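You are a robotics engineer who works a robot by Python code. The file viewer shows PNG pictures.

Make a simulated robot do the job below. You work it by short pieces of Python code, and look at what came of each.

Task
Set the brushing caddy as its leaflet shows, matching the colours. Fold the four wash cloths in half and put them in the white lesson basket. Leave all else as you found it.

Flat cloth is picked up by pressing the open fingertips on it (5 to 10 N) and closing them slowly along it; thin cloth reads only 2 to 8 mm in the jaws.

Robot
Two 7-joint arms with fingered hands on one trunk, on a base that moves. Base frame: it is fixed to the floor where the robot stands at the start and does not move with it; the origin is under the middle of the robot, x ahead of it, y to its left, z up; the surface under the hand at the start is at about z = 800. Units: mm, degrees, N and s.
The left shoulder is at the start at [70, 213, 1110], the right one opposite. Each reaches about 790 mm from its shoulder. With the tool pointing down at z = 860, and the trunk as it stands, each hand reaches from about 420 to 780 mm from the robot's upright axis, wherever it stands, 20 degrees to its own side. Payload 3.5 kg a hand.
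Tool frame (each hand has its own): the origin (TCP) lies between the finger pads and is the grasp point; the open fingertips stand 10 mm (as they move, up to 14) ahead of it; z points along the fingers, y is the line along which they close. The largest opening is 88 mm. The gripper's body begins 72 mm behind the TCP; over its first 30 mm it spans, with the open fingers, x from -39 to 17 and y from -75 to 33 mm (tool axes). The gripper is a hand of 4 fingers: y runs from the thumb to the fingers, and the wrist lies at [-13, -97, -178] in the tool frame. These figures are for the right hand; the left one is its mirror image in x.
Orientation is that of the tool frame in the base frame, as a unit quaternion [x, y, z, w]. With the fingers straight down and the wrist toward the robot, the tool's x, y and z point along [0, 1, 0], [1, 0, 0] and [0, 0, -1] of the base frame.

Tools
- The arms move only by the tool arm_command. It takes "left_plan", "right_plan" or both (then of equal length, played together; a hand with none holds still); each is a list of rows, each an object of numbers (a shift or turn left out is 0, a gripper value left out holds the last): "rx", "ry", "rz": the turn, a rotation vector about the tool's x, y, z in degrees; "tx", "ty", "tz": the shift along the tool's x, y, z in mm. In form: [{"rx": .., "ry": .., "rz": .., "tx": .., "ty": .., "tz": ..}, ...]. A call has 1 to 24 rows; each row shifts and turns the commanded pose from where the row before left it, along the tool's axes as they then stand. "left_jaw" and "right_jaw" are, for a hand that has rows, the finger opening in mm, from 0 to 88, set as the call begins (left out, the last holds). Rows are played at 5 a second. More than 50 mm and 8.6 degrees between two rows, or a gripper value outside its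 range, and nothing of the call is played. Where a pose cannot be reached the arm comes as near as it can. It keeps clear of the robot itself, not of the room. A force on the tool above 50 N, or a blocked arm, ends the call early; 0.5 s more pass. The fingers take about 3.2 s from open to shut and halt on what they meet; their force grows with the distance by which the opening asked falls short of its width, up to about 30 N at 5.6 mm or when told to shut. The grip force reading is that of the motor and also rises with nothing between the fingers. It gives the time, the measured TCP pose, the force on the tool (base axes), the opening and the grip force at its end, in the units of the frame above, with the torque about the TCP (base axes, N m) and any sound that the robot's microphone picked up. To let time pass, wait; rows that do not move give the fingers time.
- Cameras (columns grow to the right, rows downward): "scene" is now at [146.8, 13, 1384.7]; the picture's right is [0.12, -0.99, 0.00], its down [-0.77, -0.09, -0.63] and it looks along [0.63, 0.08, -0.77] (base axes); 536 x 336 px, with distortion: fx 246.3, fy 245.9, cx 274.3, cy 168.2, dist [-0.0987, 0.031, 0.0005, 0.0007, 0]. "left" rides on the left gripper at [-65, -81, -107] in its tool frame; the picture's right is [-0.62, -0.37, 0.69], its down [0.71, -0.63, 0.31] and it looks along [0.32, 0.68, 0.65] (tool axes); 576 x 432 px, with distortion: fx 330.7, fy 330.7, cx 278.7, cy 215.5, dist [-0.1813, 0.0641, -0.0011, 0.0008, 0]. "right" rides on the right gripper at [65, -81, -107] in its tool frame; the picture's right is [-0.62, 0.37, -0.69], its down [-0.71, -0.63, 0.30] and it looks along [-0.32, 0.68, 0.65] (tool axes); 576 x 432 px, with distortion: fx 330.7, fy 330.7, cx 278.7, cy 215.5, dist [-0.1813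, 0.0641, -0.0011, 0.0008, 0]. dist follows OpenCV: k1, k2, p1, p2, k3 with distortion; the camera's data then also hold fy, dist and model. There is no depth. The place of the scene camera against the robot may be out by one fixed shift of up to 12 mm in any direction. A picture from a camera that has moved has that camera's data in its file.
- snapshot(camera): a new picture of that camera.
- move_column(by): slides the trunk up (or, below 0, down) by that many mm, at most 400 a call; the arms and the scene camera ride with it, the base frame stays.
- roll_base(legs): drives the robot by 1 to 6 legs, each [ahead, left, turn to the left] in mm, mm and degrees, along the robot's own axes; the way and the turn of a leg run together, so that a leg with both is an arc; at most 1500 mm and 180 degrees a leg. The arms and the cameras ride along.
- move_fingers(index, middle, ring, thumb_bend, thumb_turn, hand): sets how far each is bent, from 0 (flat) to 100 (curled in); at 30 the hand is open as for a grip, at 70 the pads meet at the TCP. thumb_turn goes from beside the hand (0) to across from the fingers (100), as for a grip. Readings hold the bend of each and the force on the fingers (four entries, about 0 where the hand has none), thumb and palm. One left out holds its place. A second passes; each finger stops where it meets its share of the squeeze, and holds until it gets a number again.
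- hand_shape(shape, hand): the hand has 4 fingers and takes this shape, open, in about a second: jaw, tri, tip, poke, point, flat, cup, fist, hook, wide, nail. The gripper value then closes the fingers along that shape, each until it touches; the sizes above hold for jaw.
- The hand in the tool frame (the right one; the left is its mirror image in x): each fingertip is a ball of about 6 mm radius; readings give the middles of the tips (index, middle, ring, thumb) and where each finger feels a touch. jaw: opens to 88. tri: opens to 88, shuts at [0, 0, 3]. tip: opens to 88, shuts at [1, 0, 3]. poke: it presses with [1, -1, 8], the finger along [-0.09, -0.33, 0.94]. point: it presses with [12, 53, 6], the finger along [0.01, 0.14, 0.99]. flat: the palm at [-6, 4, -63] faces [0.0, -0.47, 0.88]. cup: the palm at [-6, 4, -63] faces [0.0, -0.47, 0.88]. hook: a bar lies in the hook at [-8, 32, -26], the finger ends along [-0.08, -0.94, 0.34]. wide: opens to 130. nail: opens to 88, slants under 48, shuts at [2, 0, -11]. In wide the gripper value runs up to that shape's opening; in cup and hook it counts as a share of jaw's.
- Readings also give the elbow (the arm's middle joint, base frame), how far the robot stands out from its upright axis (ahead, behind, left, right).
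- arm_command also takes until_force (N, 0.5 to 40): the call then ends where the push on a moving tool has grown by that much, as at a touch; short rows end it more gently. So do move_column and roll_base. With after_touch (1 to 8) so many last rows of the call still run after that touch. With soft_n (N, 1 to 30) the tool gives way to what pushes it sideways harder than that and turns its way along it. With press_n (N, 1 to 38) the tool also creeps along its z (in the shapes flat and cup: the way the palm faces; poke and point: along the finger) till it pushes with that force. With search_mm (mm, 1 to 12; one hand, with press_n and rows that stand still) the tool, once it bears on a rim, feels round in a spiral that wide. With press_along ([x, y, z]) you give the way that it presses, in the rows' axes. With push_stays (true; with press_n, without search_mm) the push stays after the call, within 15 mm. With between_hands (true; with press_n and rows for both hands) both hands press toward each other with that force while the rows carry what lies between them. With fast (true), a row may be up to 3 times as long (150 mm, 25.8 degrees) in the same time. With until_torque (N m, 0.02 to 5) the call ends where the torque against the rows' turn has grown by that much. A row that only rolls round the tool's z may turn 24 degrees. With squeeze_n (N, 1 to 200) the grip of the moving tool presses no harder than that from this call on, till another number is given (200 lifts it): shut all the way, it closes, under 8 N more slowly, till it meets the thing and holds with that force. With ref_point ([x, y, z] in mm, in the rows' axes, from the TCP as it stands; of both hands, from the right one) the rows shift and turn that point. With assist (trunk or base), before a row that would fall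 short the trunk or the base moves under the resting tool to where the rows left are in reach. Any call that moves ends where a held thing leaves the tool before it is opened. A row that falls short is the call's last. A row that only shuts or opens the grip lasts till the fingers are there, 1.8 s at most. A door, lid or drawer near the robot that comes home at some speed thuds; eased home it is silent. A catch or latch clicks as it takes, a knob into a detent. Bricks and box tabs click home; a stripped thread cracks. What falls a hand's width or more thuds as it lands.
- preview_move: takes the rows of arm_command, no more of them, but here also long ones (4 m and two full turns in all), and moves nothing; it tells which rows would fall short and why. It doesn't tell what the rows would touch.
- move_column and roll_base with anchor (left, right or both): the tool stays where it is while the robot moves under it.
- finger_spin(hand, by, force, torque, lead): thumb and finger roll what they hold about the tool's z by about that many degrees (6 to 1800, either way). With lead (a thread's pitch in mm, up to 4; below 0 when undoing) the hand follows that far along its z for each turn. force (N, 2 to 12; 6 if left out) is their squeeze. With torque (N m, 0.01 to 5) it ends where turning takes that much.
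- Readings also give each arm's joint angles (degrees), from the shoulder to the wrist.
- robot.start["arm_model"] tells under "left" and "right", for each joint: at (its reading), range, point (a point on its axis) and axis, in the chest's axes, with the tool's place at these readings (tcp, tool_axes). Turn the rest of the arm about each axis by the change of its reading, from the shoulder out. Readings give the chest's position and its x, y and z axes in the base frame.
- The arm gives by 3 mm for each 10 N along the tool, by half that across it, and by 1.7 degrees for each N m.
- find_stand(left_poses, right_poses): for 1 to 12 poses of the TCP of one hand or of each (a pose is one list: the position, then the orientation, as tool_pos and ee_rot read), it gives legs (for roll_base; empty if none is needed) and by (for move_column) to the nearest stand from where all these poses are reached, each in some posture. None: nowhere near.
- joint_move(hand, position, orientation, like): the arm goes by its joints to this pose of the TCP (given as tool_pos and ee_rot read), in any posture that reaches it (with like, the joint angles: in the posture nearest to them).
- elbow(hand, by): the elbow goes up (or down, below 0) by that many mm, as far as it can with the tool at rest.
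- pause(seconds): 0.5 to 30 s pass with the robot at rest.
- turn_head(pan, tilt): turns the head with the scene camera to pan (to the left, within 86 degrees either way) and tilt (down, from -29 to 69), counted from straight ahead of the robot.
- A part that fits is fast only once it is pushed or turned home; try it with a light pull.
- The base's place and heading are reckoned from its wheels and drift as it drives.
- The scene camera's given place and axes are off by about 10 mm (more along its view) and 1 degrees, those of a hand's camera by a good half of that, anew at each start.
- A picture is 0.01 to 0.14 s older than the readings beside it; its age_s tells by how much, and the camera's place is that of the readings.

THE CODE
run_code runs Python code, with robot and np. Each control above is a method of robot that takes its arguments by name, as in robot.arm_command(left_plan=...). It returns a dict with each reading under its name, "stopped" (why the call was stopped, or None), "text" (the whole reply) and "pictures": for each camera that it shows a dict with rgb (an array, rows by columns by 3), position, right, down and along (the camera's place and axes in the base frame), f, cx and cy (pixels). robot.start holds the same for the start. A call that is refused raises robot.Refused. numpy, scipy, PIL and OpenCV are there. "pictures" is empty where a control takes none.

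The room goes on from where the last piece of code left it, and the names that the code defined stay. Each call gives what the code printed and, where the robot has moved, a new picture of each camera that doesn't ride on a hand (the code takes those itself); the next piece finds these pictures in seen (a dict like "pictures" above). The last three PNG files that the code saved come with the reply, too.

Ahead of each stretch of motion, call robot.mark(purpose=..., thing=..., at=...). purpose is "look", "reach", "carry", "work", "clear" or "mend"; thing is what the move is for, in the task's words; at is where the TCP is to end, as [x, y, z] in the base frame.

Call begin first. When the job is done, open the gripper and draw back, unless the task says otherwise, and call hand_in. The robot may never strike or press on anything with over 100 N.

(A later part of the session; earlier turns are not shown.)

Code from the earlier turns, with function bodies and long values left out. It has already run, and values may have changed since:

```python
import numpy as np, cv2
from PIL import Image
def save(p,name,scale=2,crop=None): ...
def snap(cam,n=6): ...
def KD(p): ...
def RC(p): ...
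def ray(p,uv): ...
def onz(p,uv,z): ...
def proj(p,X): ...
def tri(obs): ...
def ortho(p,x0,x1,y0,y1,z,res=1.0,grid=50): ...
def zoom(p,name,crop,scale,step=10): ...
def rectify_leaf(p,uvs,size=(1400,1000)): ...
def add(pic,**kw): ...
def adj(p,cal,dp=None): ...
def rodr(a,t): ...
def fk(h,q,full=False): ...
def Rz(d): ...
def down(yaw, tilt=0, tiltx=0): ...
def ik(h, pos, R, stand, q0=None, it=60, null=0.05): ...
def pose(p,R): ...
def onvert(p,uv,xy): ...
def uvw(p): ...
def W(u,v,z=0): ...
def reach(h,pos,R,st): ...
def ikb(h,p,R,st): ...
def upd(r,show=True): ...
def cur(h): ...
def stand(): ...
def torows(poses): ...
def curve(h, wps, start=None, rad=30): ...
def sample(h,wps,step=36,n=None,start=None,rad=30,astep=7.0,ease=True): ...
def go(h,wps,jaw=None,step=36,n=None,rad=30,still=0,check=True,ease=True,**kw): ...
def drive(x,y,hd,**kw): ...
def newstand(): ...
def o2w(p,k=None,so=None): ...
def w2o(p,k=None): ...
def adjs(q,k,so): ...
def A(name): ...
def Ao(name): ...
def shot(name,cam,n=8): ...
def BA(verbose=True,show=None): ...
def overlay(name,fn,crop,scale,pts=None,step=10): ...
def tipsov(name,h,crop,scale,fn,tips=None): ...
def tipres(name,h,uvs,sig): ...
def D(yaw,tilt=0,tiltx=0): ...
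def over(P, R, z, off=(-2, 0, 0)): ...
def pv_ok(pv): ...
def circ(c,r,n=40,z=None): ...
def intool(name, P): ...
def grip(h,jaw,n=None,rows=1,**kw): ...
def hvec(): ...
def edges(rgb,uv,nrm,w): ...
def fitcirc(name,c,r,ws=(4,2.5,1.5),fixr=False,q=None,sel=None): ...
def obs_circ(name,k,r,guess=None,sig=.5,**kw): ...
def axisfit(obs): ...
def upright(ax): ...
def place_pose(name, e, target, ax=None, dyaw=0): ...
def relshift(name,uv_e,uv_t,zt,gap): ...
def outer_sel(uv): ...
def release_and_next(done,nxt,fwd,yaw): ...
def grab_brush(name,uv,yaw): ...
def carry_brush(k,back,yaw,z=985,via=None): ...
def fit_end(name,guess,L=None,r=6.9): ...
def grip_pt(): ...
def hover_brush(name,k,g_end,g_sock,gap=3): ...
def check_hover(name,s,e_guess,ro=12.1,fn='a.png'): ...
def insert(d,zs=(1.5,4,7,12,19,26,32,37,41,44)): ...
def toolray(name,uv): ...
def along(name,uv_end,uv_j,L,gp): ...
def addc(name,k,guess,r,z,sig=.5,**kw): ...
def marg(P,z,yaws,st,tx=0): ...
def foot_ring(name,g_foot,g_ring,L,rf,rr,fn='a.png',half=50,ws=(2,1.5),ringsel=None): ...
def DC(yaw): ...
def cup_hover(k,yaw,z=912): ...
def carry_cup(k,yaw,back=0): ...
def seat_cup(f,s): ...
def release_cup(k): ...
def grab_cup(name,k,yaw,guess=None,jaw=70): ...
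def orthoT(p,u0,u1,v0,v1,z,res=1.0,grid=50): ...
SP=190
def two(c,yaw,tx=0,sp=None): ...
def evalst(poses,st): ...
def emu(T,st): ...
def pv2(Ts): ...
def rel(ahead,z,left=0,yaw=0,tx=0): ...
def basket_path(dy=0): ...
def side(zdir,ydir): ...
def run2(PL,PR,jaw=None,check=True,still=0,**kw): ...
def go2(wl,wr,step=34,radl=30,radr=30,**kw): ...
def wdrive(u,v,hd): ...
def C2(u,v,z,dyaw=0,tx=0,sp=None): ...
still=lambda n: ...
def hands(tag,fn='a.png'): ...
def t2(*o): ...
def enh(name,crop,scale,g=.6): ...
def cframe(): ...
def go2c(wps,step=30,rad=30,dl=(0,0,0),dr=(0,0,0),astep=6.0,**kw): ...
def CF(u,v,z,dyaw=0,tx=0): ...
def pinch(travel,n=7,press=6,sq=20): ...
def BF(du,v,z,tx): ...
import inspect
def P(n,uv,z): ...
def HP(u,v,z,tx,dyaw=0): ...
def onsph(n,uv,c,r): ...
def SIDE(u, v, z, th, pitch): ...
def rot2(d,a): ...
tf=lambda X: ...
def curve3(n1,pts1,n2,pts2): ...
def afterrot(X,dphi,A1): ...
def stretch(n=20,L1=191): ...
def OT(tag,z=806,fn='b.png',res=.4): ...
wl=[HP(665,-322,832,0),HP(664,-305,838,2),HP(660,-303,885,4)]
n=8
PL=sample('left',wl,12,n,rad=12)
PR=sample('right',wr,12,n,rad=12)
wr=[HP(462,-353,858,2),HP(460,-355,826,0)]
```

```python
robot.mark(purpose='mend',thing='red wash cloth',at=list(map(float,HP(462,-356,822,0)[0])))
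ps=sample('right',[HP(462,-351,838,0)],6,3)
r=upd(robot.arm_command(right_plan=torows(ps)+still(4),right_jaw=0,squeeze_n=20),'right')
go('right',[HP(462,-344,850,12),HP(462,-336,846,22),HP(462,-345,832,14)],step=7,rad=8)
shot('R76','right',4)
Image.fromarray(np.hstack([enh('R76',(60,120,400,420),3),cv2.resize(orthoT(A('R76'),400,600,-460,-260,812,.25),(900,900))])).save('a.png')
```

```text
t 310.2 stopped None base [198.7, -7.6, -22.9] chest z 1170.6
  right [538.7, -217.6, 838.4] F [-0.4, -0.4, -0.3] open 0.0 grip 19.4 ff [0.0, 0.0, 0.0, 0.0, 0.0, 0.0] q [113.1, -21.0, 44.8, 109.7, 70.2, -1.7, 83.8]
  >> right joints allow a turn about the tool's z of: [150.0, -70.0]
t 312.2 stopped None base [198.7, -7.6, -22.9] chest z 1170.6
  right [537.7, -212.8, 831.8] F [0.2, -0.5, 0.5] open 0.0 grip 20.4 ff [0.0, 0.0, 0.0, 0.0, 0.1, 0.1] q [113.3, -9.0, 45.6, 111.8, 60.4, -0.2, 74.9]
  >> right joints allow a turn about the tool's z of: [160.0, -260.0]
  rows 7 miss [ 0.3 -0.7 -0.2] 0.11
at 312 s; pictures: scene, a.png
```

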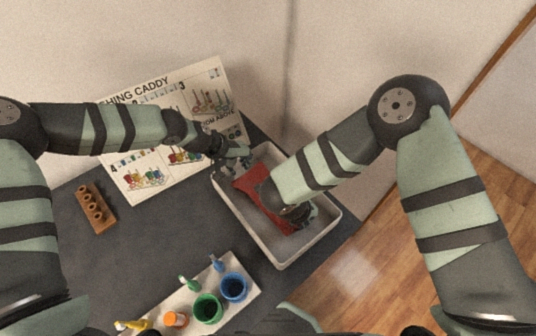

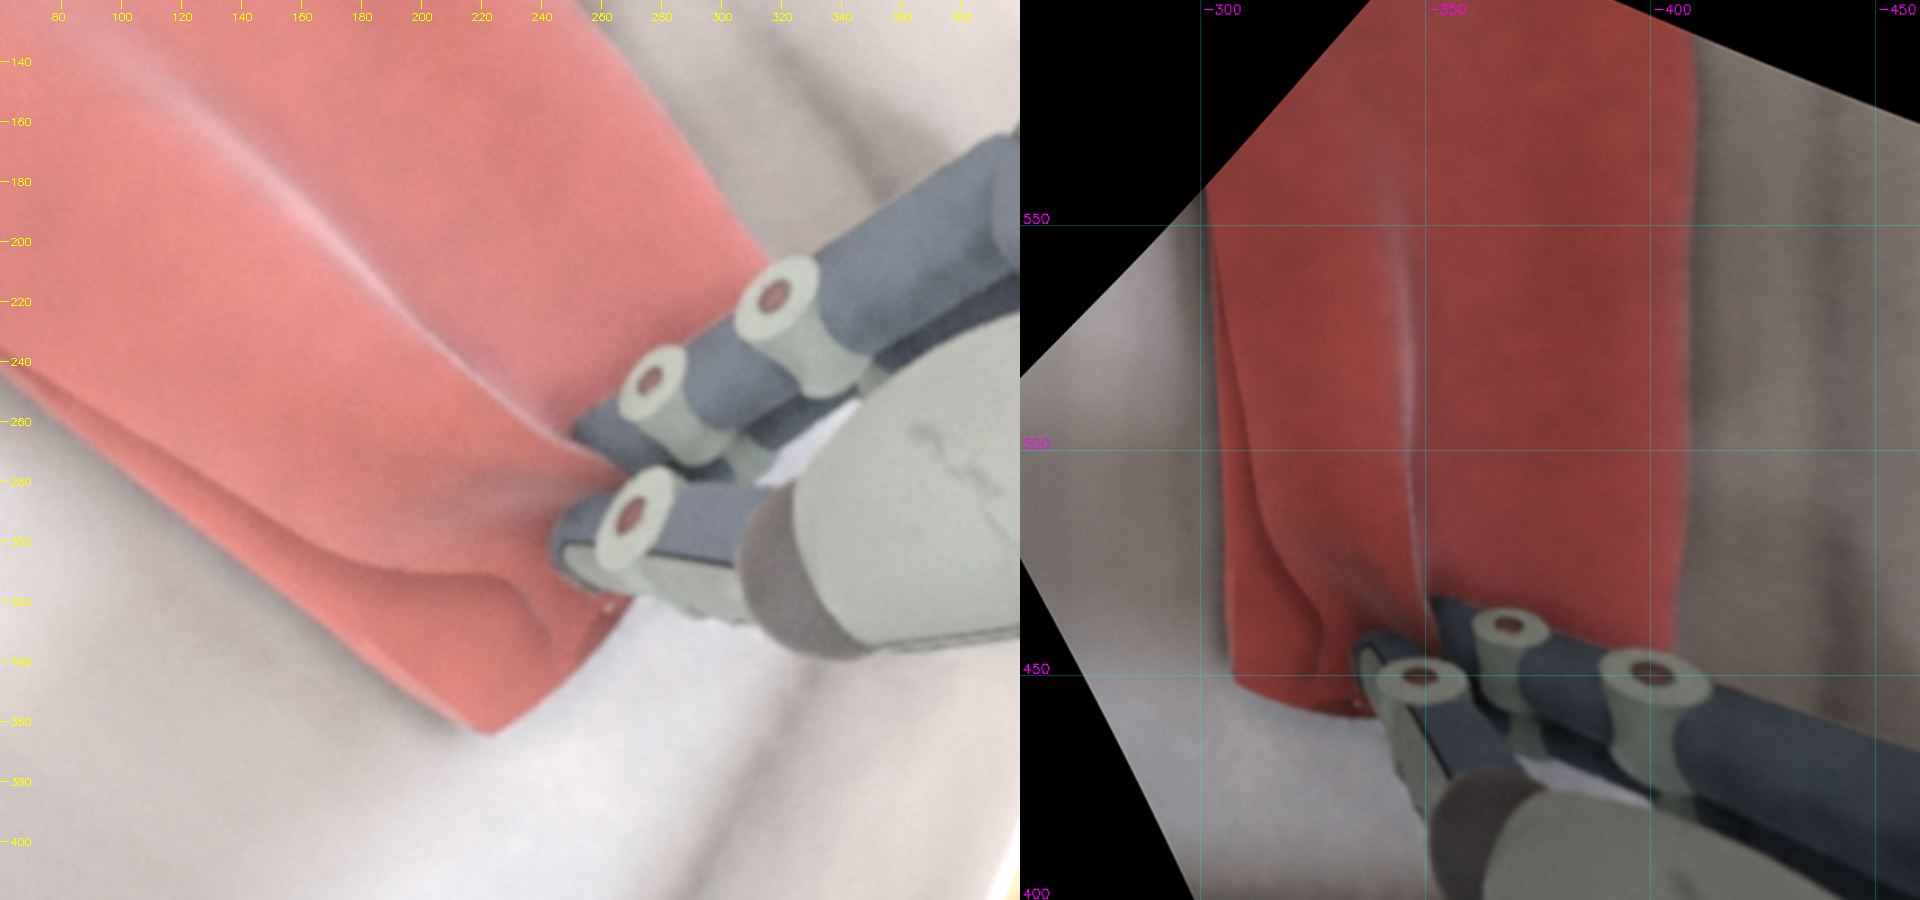

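```python
go('right',[HP(462,-348,823,0)],step=5)
r=upd(robot.arm_command(right_plan=still(4),press_n=3),'right')
r=upd(robot.arm_command(right_plan=[{'ty':-1.5}]*6+still(1),press_n=3,right_jaw=28),'right')
shot('R77','right',4)
robot.mark(purpose='clear',thing='red wash cloth',at=list(map(float,HP(462,-338,890,4)[0])))
go('right',[HP(462,-339,845,0),HP(462,-336,890,4)],step=16)
hands('78');OT('78',810)
Image.fromarray(np.hstack([enh('R77',(60,120,400,420),3),enh('R78',(60,120,400,420),3)])).save('a.png')
```

```text
t 313.4 stopped None base [198.7, -7.6, -22.9] chest z 1170.7
  right [538.4, -213.7, 824.2] F [0.2, 0.1, 2.1] open 0.0 grip 20.4 ff [0.1, 0.0, 0.0, 0.0, 0.0, 0.1] q [109.6, -21.7, 44.3, 107.3, 71.6, -0.2, 83.6]
  >> right joints allow a turn about the tool's z of: [150.0, -60.0]
  rows 4 miss [0.2 1.3 1.2] 0.16
t 314.3 stopped None base [198.7, -7.6, -22.9] chest z 1170.6
  right [538.4, -214.0, 823.8] F [0.2, 0.0, 2.7] open 0.0 grip 19.6 ff [0.0, 0.0, 0.0, 0.1, 0.1, 0.1] q [109.5, -21.6, 44.2, 107.3, 71.5, -0.1, 83.6]
  >> right joints allow a turn about the tool's z of: [150.0, -60.0]
t 316.2 stopped None base [198.7, -7.6, -22.9] chest z 1170.6
  right [536.2, -205.2, 822.5] F [0.0, -0.7, 0.7] open 17.0 grip 3.2 ff [0.1, 0.0, 0.1, 0.0, 0.0, 0.0] q [108.6, -22.5, 45.4, 106.6, 73.1, -0.3, 84.3]
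  >> right joints allow a turn about the tool's z of: [150.0, -70.0]
t 317.3 stopped stopped in row 3 (right hand): the held thing left the tool; the commanded pose is now the measured one base [198.7, -7.6, -22.9] chest z 1170.6
  right [535.6, -205.9, 852.2] F [-0.2, -0.8, -0.2] open 24.7 grip 0.0 ff [0.0, 0.0, 0.0, 0.1, 0.0, 0.0] q [113.7, -20.0, 49.3, 110.7, 73.9, -2.7, 84.3]
  >> right joints allow a turn about the tool's z of: [140.0, -70.0] | stopped in row 3 (right hand): the held thing left the tool; the commanded pose is now the measured one
  rows 6 miss [  0.6  -2.5 -37.8] 3.48
at 317 s; pictures: scene, b.png
```

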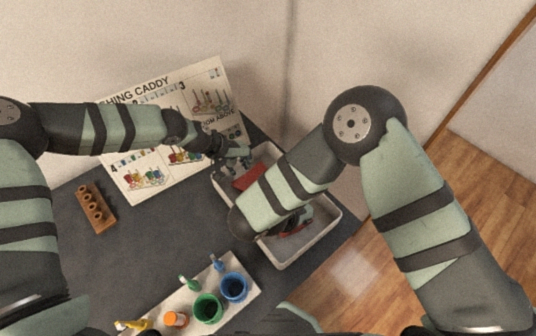

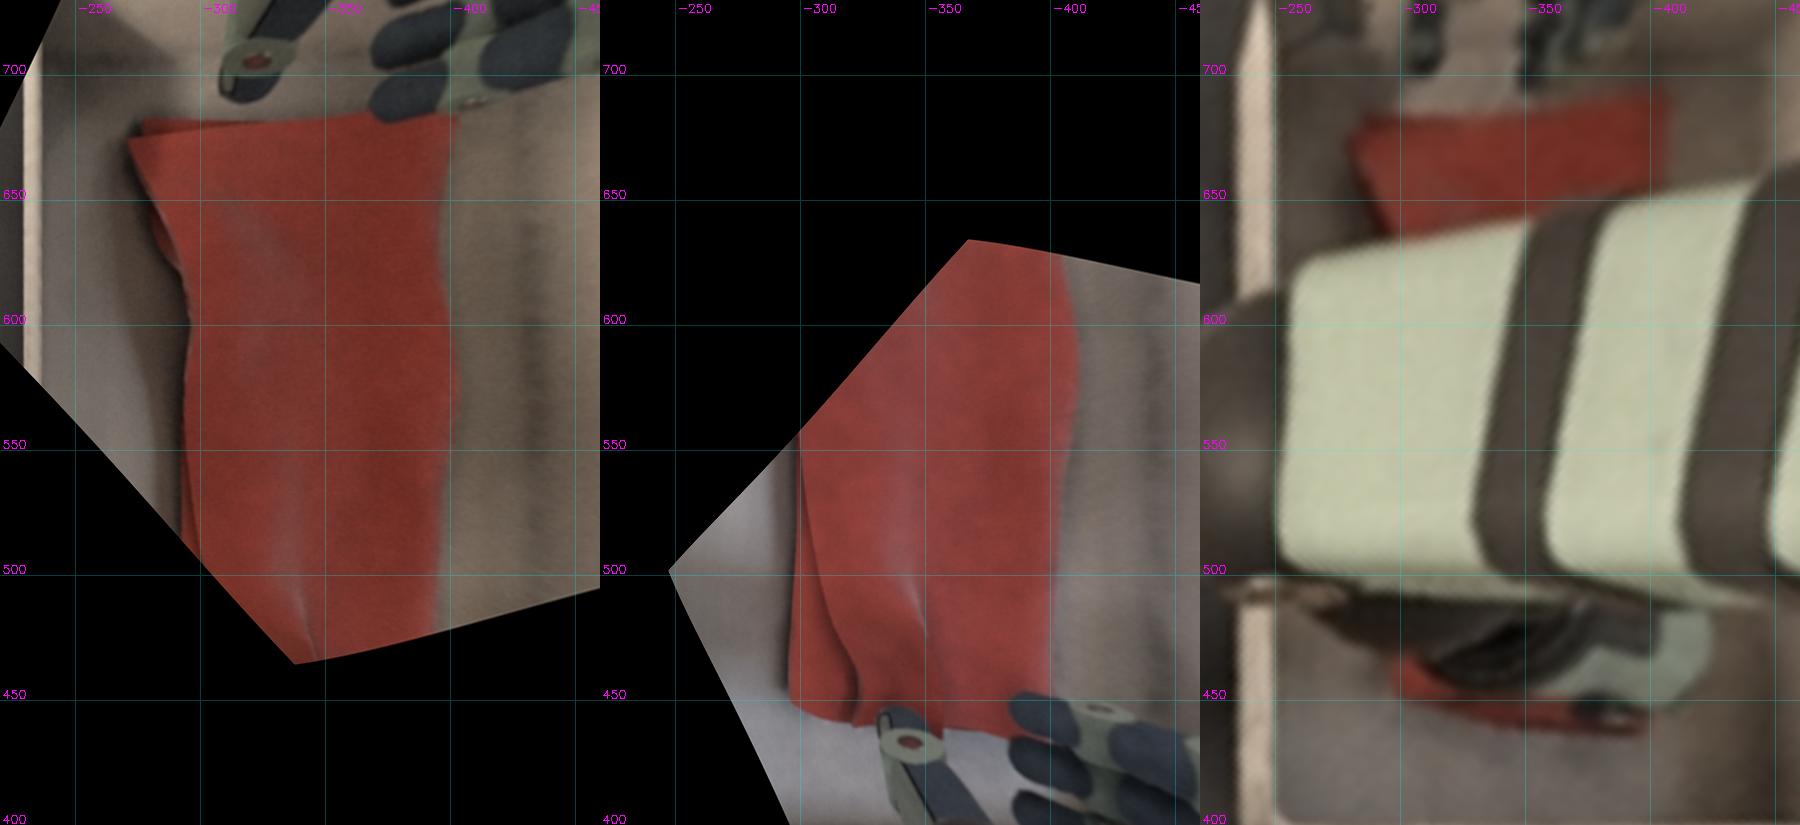

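```python
Image.fromarray(np.hstack([enh('R77',(60,120,400,420),2.7),enh('R78',(0,120,340,420),2.7)])).save('c.png')
Image.fromarray(enh('L78',(260,0,576,380),3)).save('d.png')
```

```text
at 317 s; pictures: c.png, d.png
```

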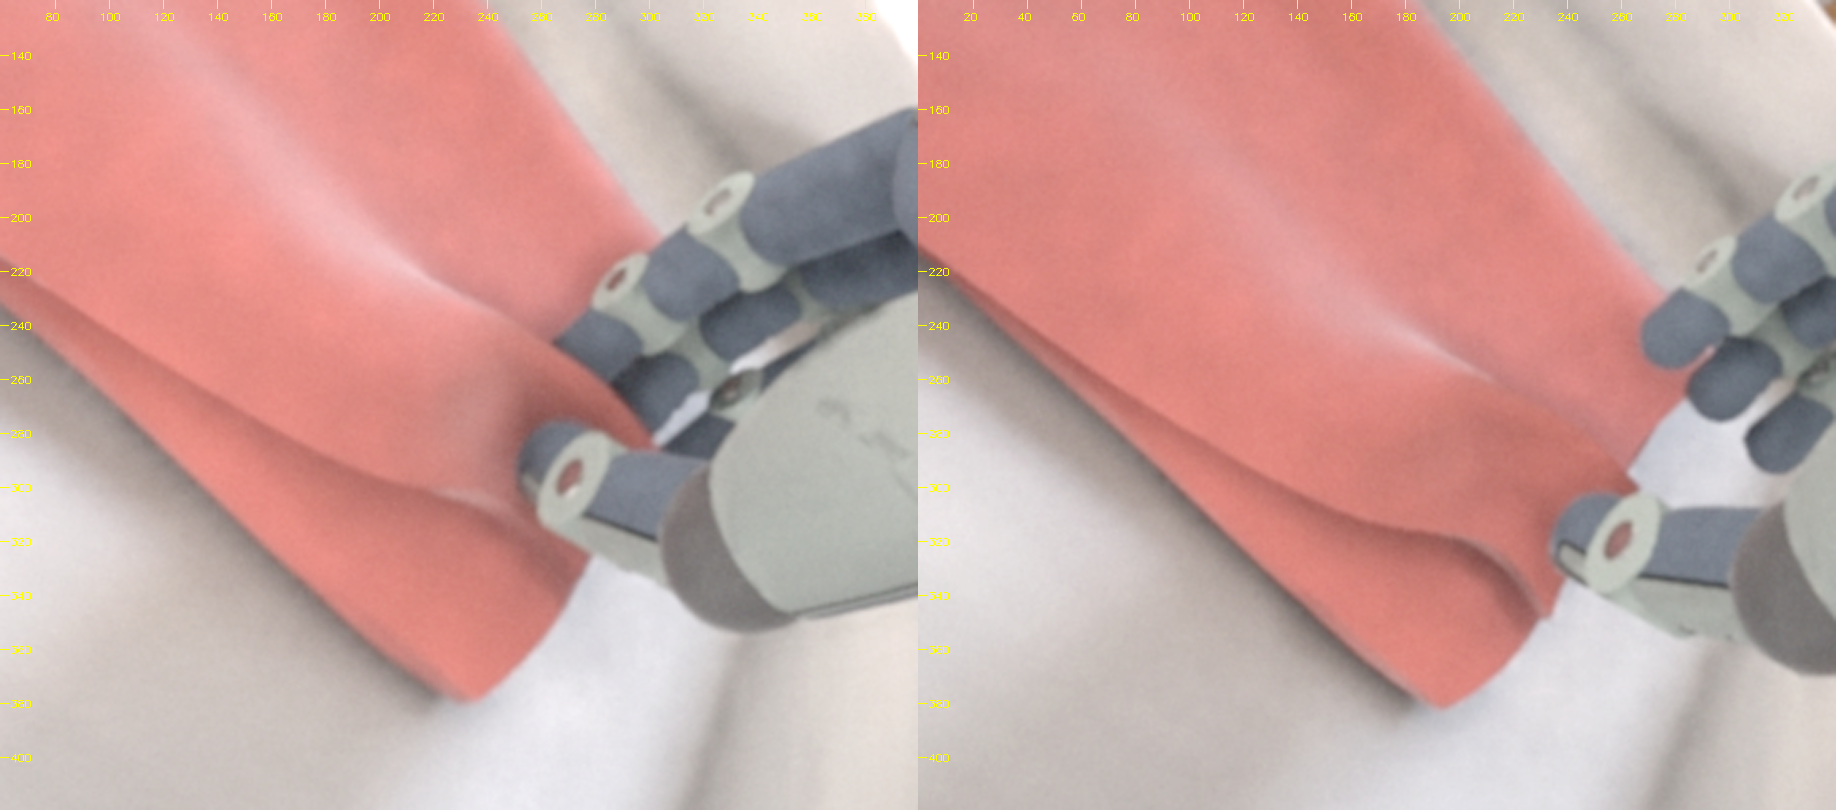

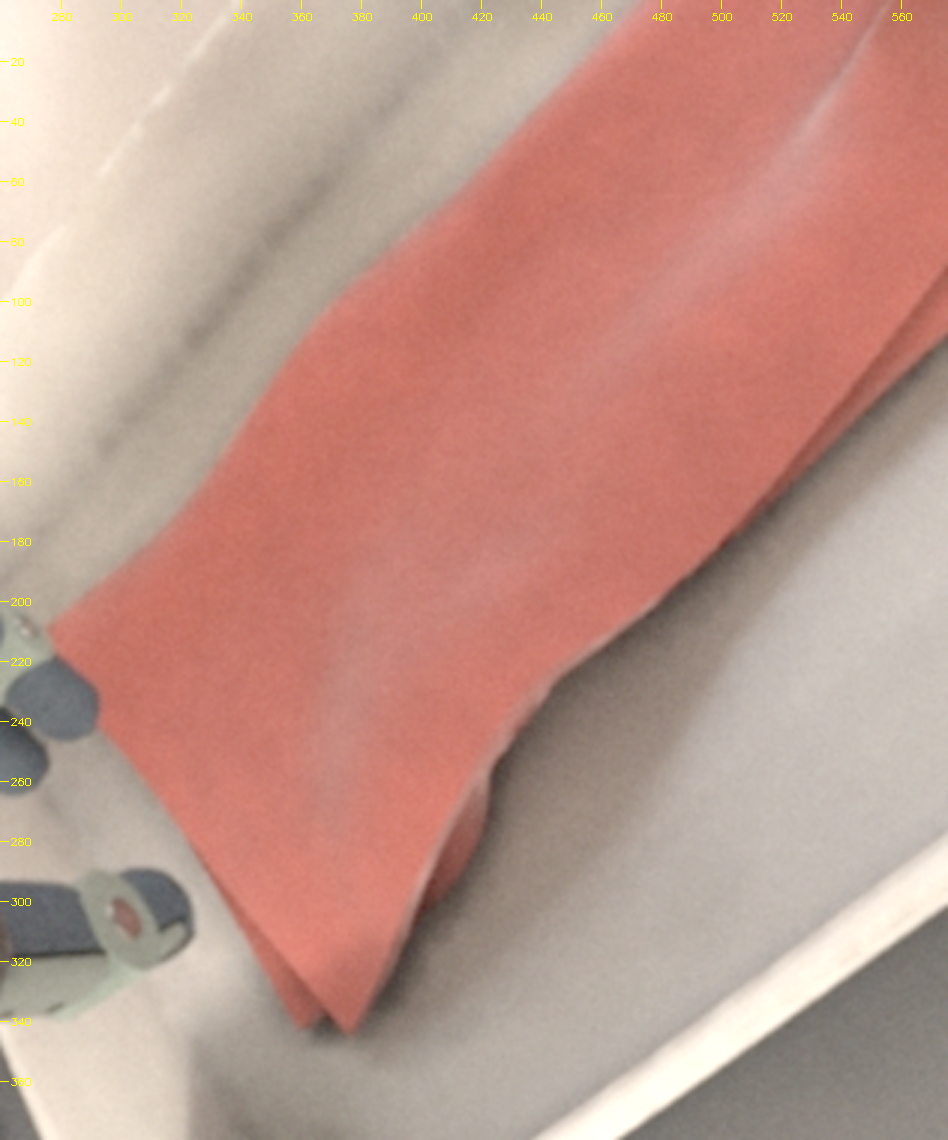

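```python
wl=[HP(655,-320,960,8)];wr=[HP(450,-360,900,4),HP(440,-400,960,8)]
robot.mark(purpose='clear',thing='red wash cloth',at=list(map(float,wr[-1][0])))
go2(wl,wr,step=22,jaw=36)
hands('79');OT('79',810)
Image.fromarray(np.hstack([enh('S79',(205,135,345,275),6),cv2.resize(enh('R79',(0,150,280,430),3),(840,840))])).save('c.png')
```

```text
t 319.5 stopped None base [198.7, -7.6, -22.9] chest z 1169.9
  right [530.7, -271.5, 959.8] F [0.0, -0.3, 0.0] open 35.5 grip 0.1 ff [0.0, 0.1, 0.0, 0.0, 0.0, 0.1] q [134.5, 2.4, 51.0, 123.5, 66.7, -11.5, 68.6]
  left [716.8, -137.9, 960.0] F [-0.1, -0.6, -0.5] open 35.4 grip 0.0 ff [0.0, 0.0, 0.1, 0.0, 0.0, 0.1] q [121.6, 24.9, 48.4, 97.3, 31.4, -14.0, -63.7]
  >> left joints allow a turn about the tool's z of: [120.0, -110.0] | right joints allow a turn about the tool's z of: [150.0, -260.0]
  rows 8 miss [-0.3 -0.4  0. ] [ 0.2 -0.5 -0.2] elbows [612.1, 162.0, 1299.1] [389.9, -308.9, 1364.2]
at 319 s; pictures: scene, a.png, b.png, c.png
```

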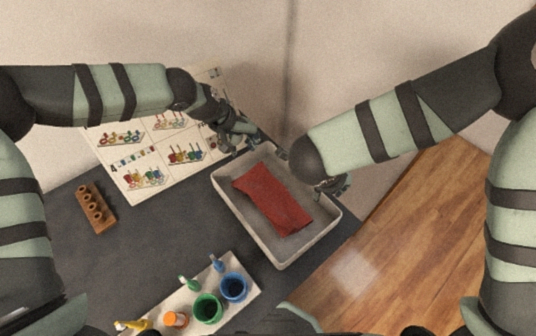

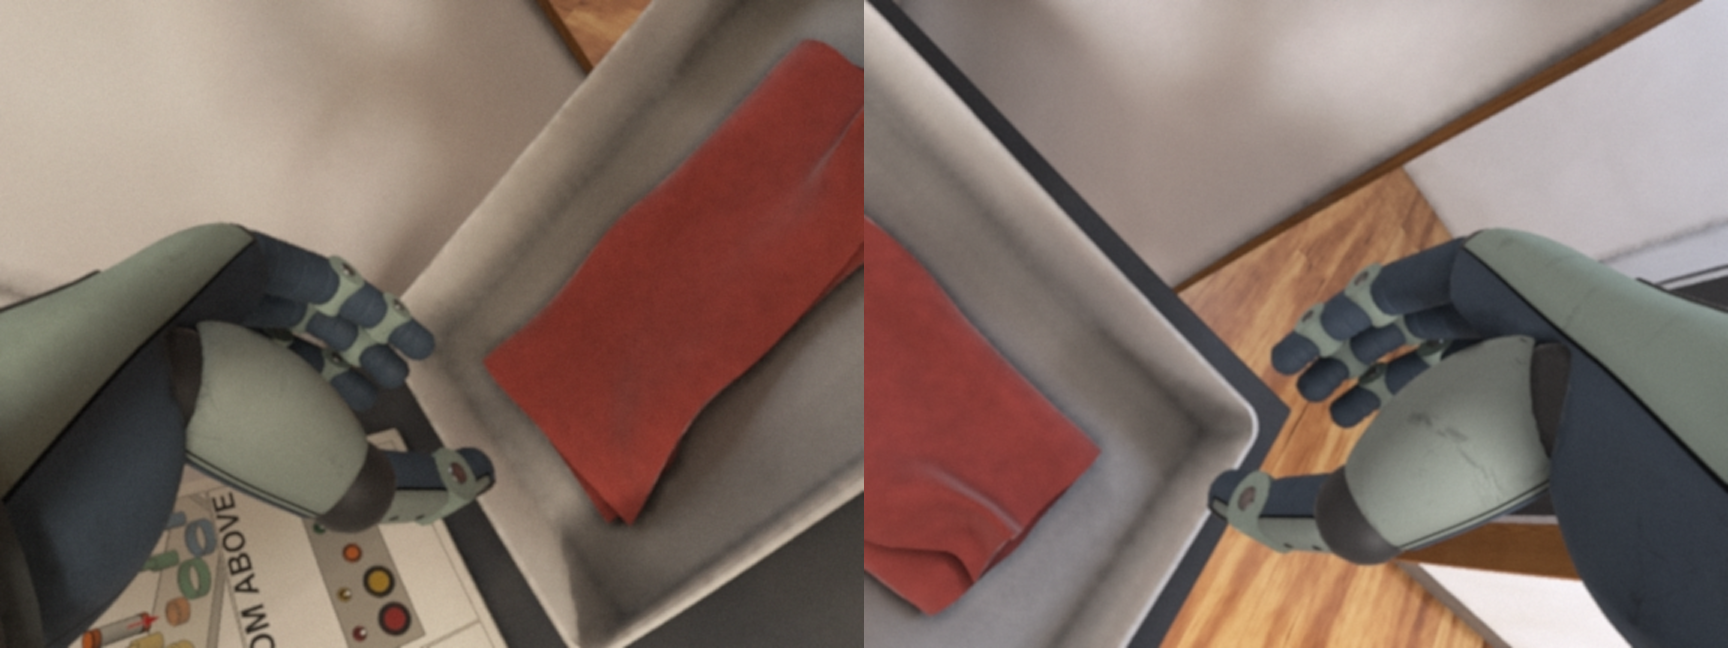

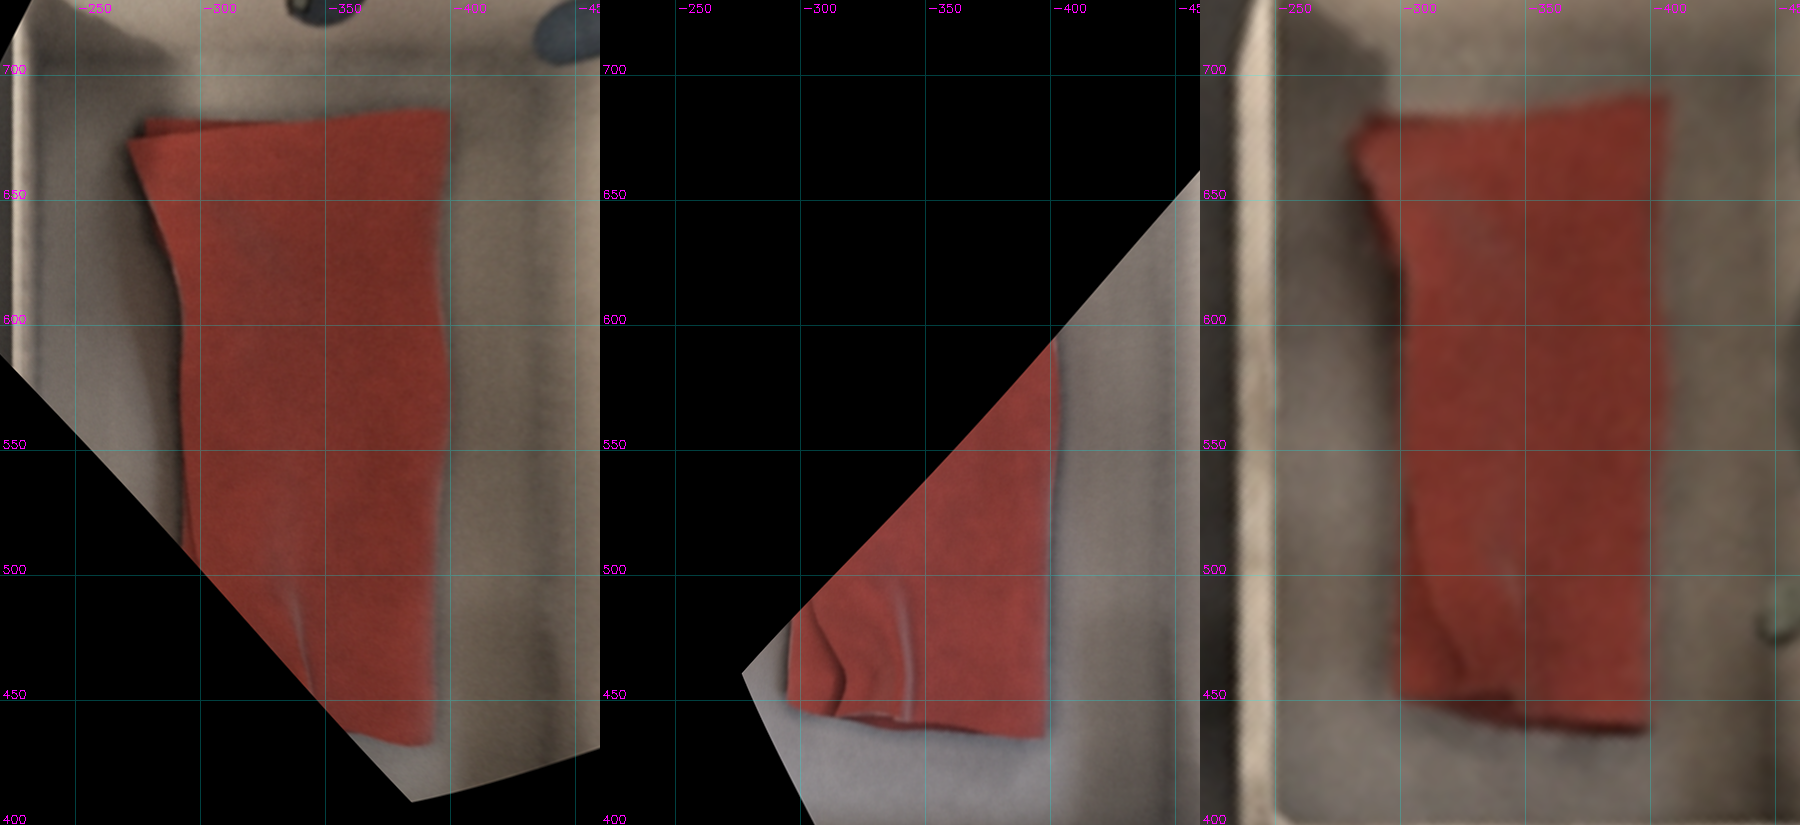

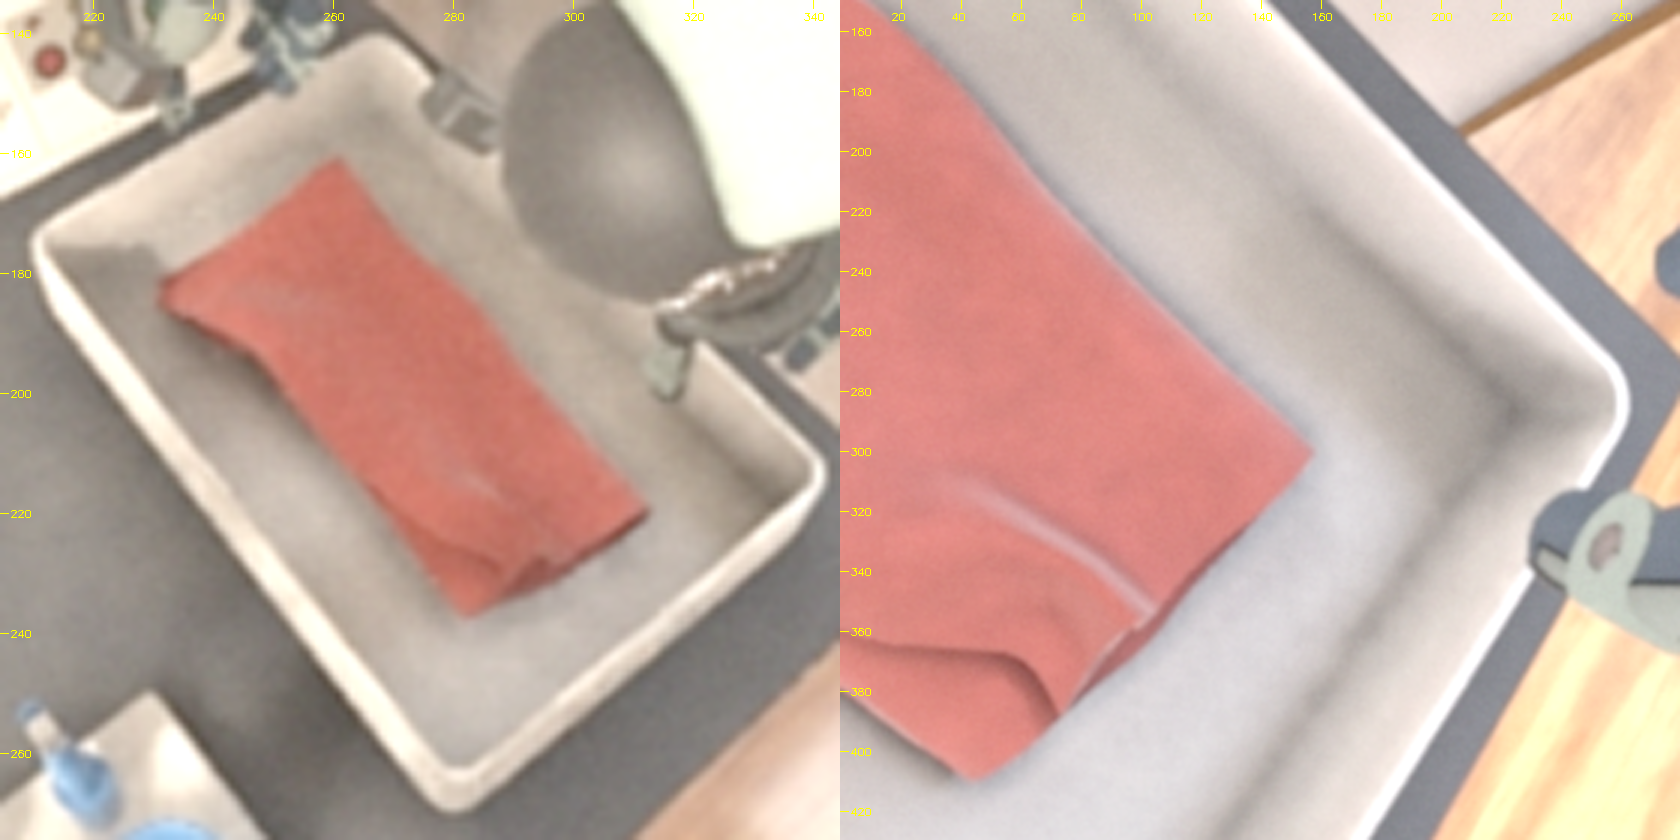

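```python
wl=[HP(648,-360,870,-2),HP(645,-367,824,-6)];wr=[HP(475,-372,870,-2),HP(480,-367,826,-6)]
robot.mark(purpose='mend',thing='red wash cloth',at=list(map(float,wr[-1][0])))
go2(wl,wr,step=22,jaw=0)
r=upd(robot.arm_command(left_plan=still(4),right_plan=still(4),press_n=3))
c,s=np.cos(np.radians(6)),np.sin(np.radians(6))
rows=[{'ty':d*c,'tz':d*s} for d in(3,5,6,6,5,3)]
p0=cur('right');print(uvw(o2w(p0[0]+p0[1]@np.array([0,28*c,28*s]))).round(1),uvw(o2w(p0[0])).round(1))
```

```text
t 321.6 stopped None base [198.7, -7.6, -22.9] chest z 1170.3
  right [561.5, -227.5, 826.5] F [0.1, -0.4, 0.0] open 0.0 grip 2.9 ff [0.0, 0.1, 0.0, 0.1, 0.1, 0.1] q [105.3, -22.8, 44.1, 99.9, 79.5, 1.6, 79.8]
  left [719.9, -186.2, 824.4] F [-0.1, -0.3, -0.6] open 0.0 grip 3.1 ff [0.0, 0.1, 0.0, 0.0, 0.0, 0.0] q [96.9, 24.2, 47.1, 89.7, 7.8, 4.6, -75.7]
  >> left joints allow a turn about the tool's z of: [90.0, -120.0] | right joints allow a turn about the tool's z of: [20.0, -230.0]
  rows 8 miss [ 0.1 -0.7  0.4] [1.  1.1 0.5] elbows [641.0, 145.9, 1184.1] [470.9, -210.0, 1219.9]
t 322.8 stopped None base [198.7, -7.6, -22.9] chest z 1170.3
  right [561.1, -228.3, 822.5] F [0.4, -0.6, 0.3] open 0.0 grip 19.5 ff [0.1, 0.1, 0.0, 0.0, 0.0, 0.0] q [104.7, -23.0, 43.5, 99.4, 79.2, 1.9, 79.9]
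  left [720.2, -186.8, 818.4] F [-0.3, -0.3, -0.1] open 0.0 grip 20.1 ff [0.0, 0.0, 0.0, 0.1, 0.0, 0.0] q [96.0, 23.7, 46.9, 88.8, 7.2, 4.6, -76.0]
  >> left joints allow a turn about the tool's z of: [90.0, -110.0] | right joints allow a turn about the tool's z of: [20.0, -230.0]
[ 480.7 -394.8  822.6] [ 480.6 -366.8  822.5]
at 323 s; pictures: scene
```

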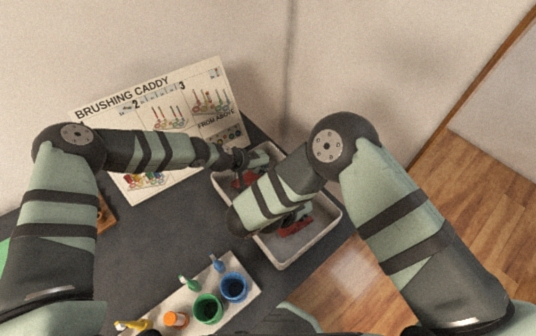

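```python
r=upd(robot.arm_command(left_plan=still(3)+rows,right_plan=still(3)+rows,press_n=3))
hands('80');OT('80',810)
```

```text
t 327.1 stopped None base [198.7, -7.6, -22.9] chest z 1170.4
  right [568.6, -255.6, 820.1] F [-0.3, 0.2, 1.7] open 0.0 grip 20.2 ff [0.0, 0.0, 0.0, 0.0, 0.1, 0.0] q [104.9, -19.6, 40.8, 99.6, 76.7, 4.2, 77.0]
  left [727.5, -214.1, 815.9] F [-0.4, 0.5, 1.9] open 0.0 grip 20.0 ff [0.0, 0.0, 0.0, 0.1, 0.0, 0.0] q [94.3, 18.6, 47.9, 81.9, 8.0, 2.3, -74.1]
  >> left joints allow a turn about the tool's z of: [70.0, -100.0] | right joints allow a turn about the tool's z of: [50.0, -230.0]
at 327 s; pictures: scene, a.png, b.png
```

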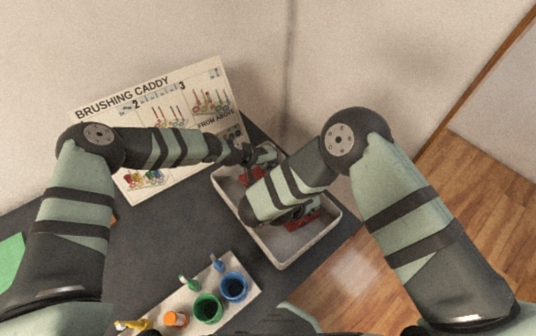

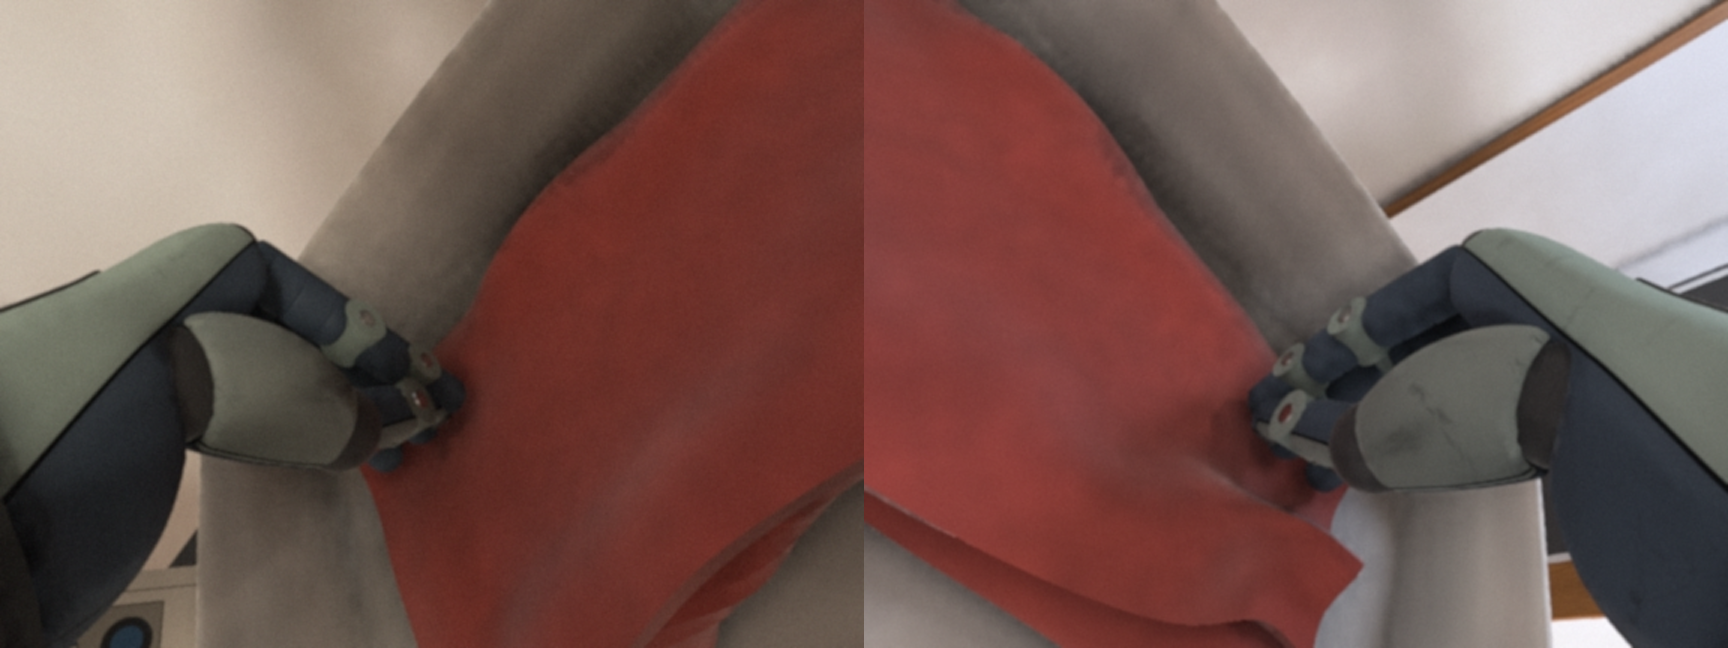

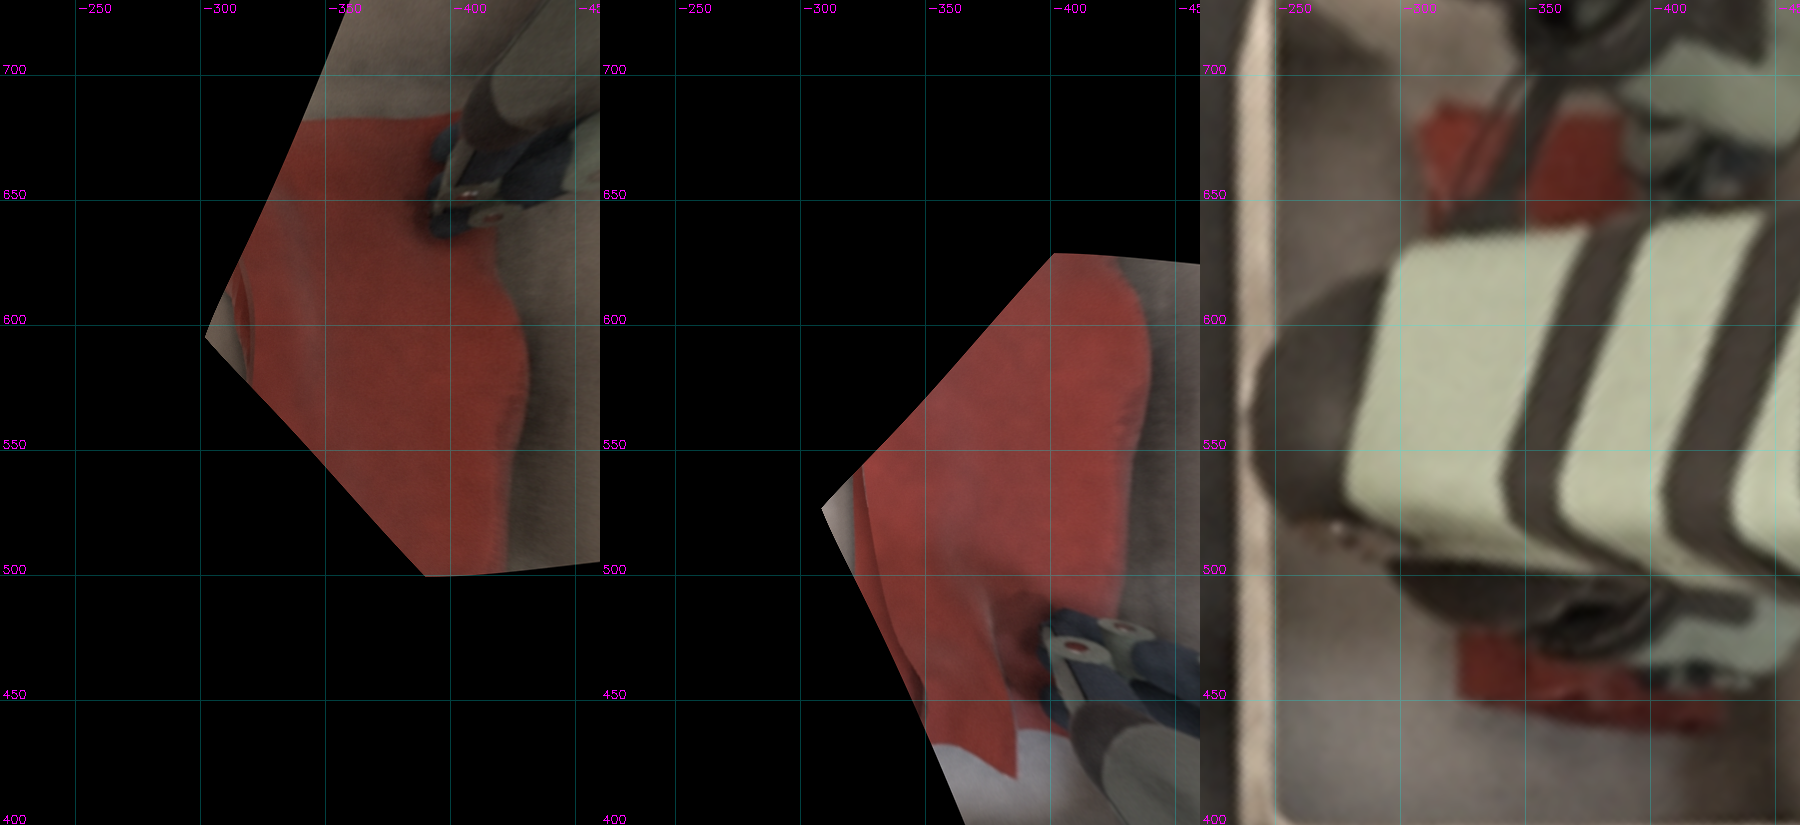

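```python
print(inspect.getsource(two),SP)
T=rel(520,1000,0,0,0)
c=( (T['left'][0]+T['right'][0])/2);print(uvw(o2w(c)),uvw(o2w(T['left'][0])),uvw(o2w(T['right'][0])))
wl=[HP(645,-388,850,-4),HP(648,-360,930,2,12),T['left']];wr=[HP(480,-388,850,-4),HP(490,-395,930,2,12),T['right']]
go2(wl,wr,step=26,radl=40,radr=40,check='only')
```

```text
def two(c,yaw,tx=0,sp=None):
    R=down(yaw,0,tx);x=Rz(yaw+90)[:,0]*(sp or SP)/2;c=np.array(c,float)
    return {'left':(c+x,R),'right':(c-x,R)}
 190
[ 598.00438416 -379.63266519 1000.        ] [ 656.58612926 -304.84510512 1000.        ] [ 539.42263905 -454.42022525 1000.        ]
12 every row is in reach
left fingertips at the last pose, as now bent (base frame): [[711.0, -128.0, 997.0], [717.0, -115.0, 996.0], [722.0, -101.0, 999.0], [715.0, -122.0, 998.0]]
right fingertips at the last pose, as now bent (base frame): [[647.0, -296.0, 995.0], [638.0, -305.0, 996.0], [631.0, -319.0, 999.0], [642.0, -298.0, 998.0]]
at 327 s; pictures: scene
```

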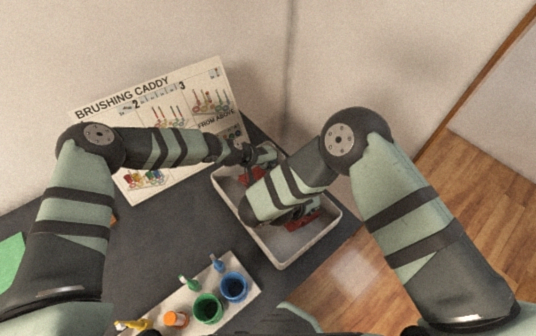

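```python
robot.mark(purpose='clear',thing='red wash cloth',at=list(map(float,T['right'][0])))
go2(wl,wr,step=26,radl=40,radr=40,jaw=36)
hands('81');OT('81',810)
Image.fromarray(enh('S81',(205,135,345,275),6)).save('c.png')
```

```text
t 330.2 stopped None base [198.7, -7.6, -22.9] chest z 1170.9
  right [641.0, -298.7, 999.4] F [-0.1, -0.4, -0.2] open 35.1 grip 0.1 ff [0.0, 0.0, 0.0, 0.0, 0.0, 0.0] q [136.3, 14.1, 42.9, 112.8, 44.7, 7.3, 1.9]
  left [715.0, -123.0, 999.4] F [-0.2, -0.3, -0.5] open 35.8 grip 0.0 ff [0.1, 0.0, 0.0, 0.1, 0.0, 0.0] q [127.1, 21.3, 56.9, 111.6, 58.7, 11.7, -3.1]
  >> left joints allow a turn about the tool's z of: [220.0, -70.0] | right joints allow a turn about the tool's z of: [70.0, -240.0]
  rows 12 miss [ 0.3 -0.6 -0.6] [ 0.3 -1.2 -0.6] elbows [596.0, 147.0, 1329.1] [358.0, -364.0, 1366.9]
at 330 s; pictures: scene, a.png, b.png, c.png
```

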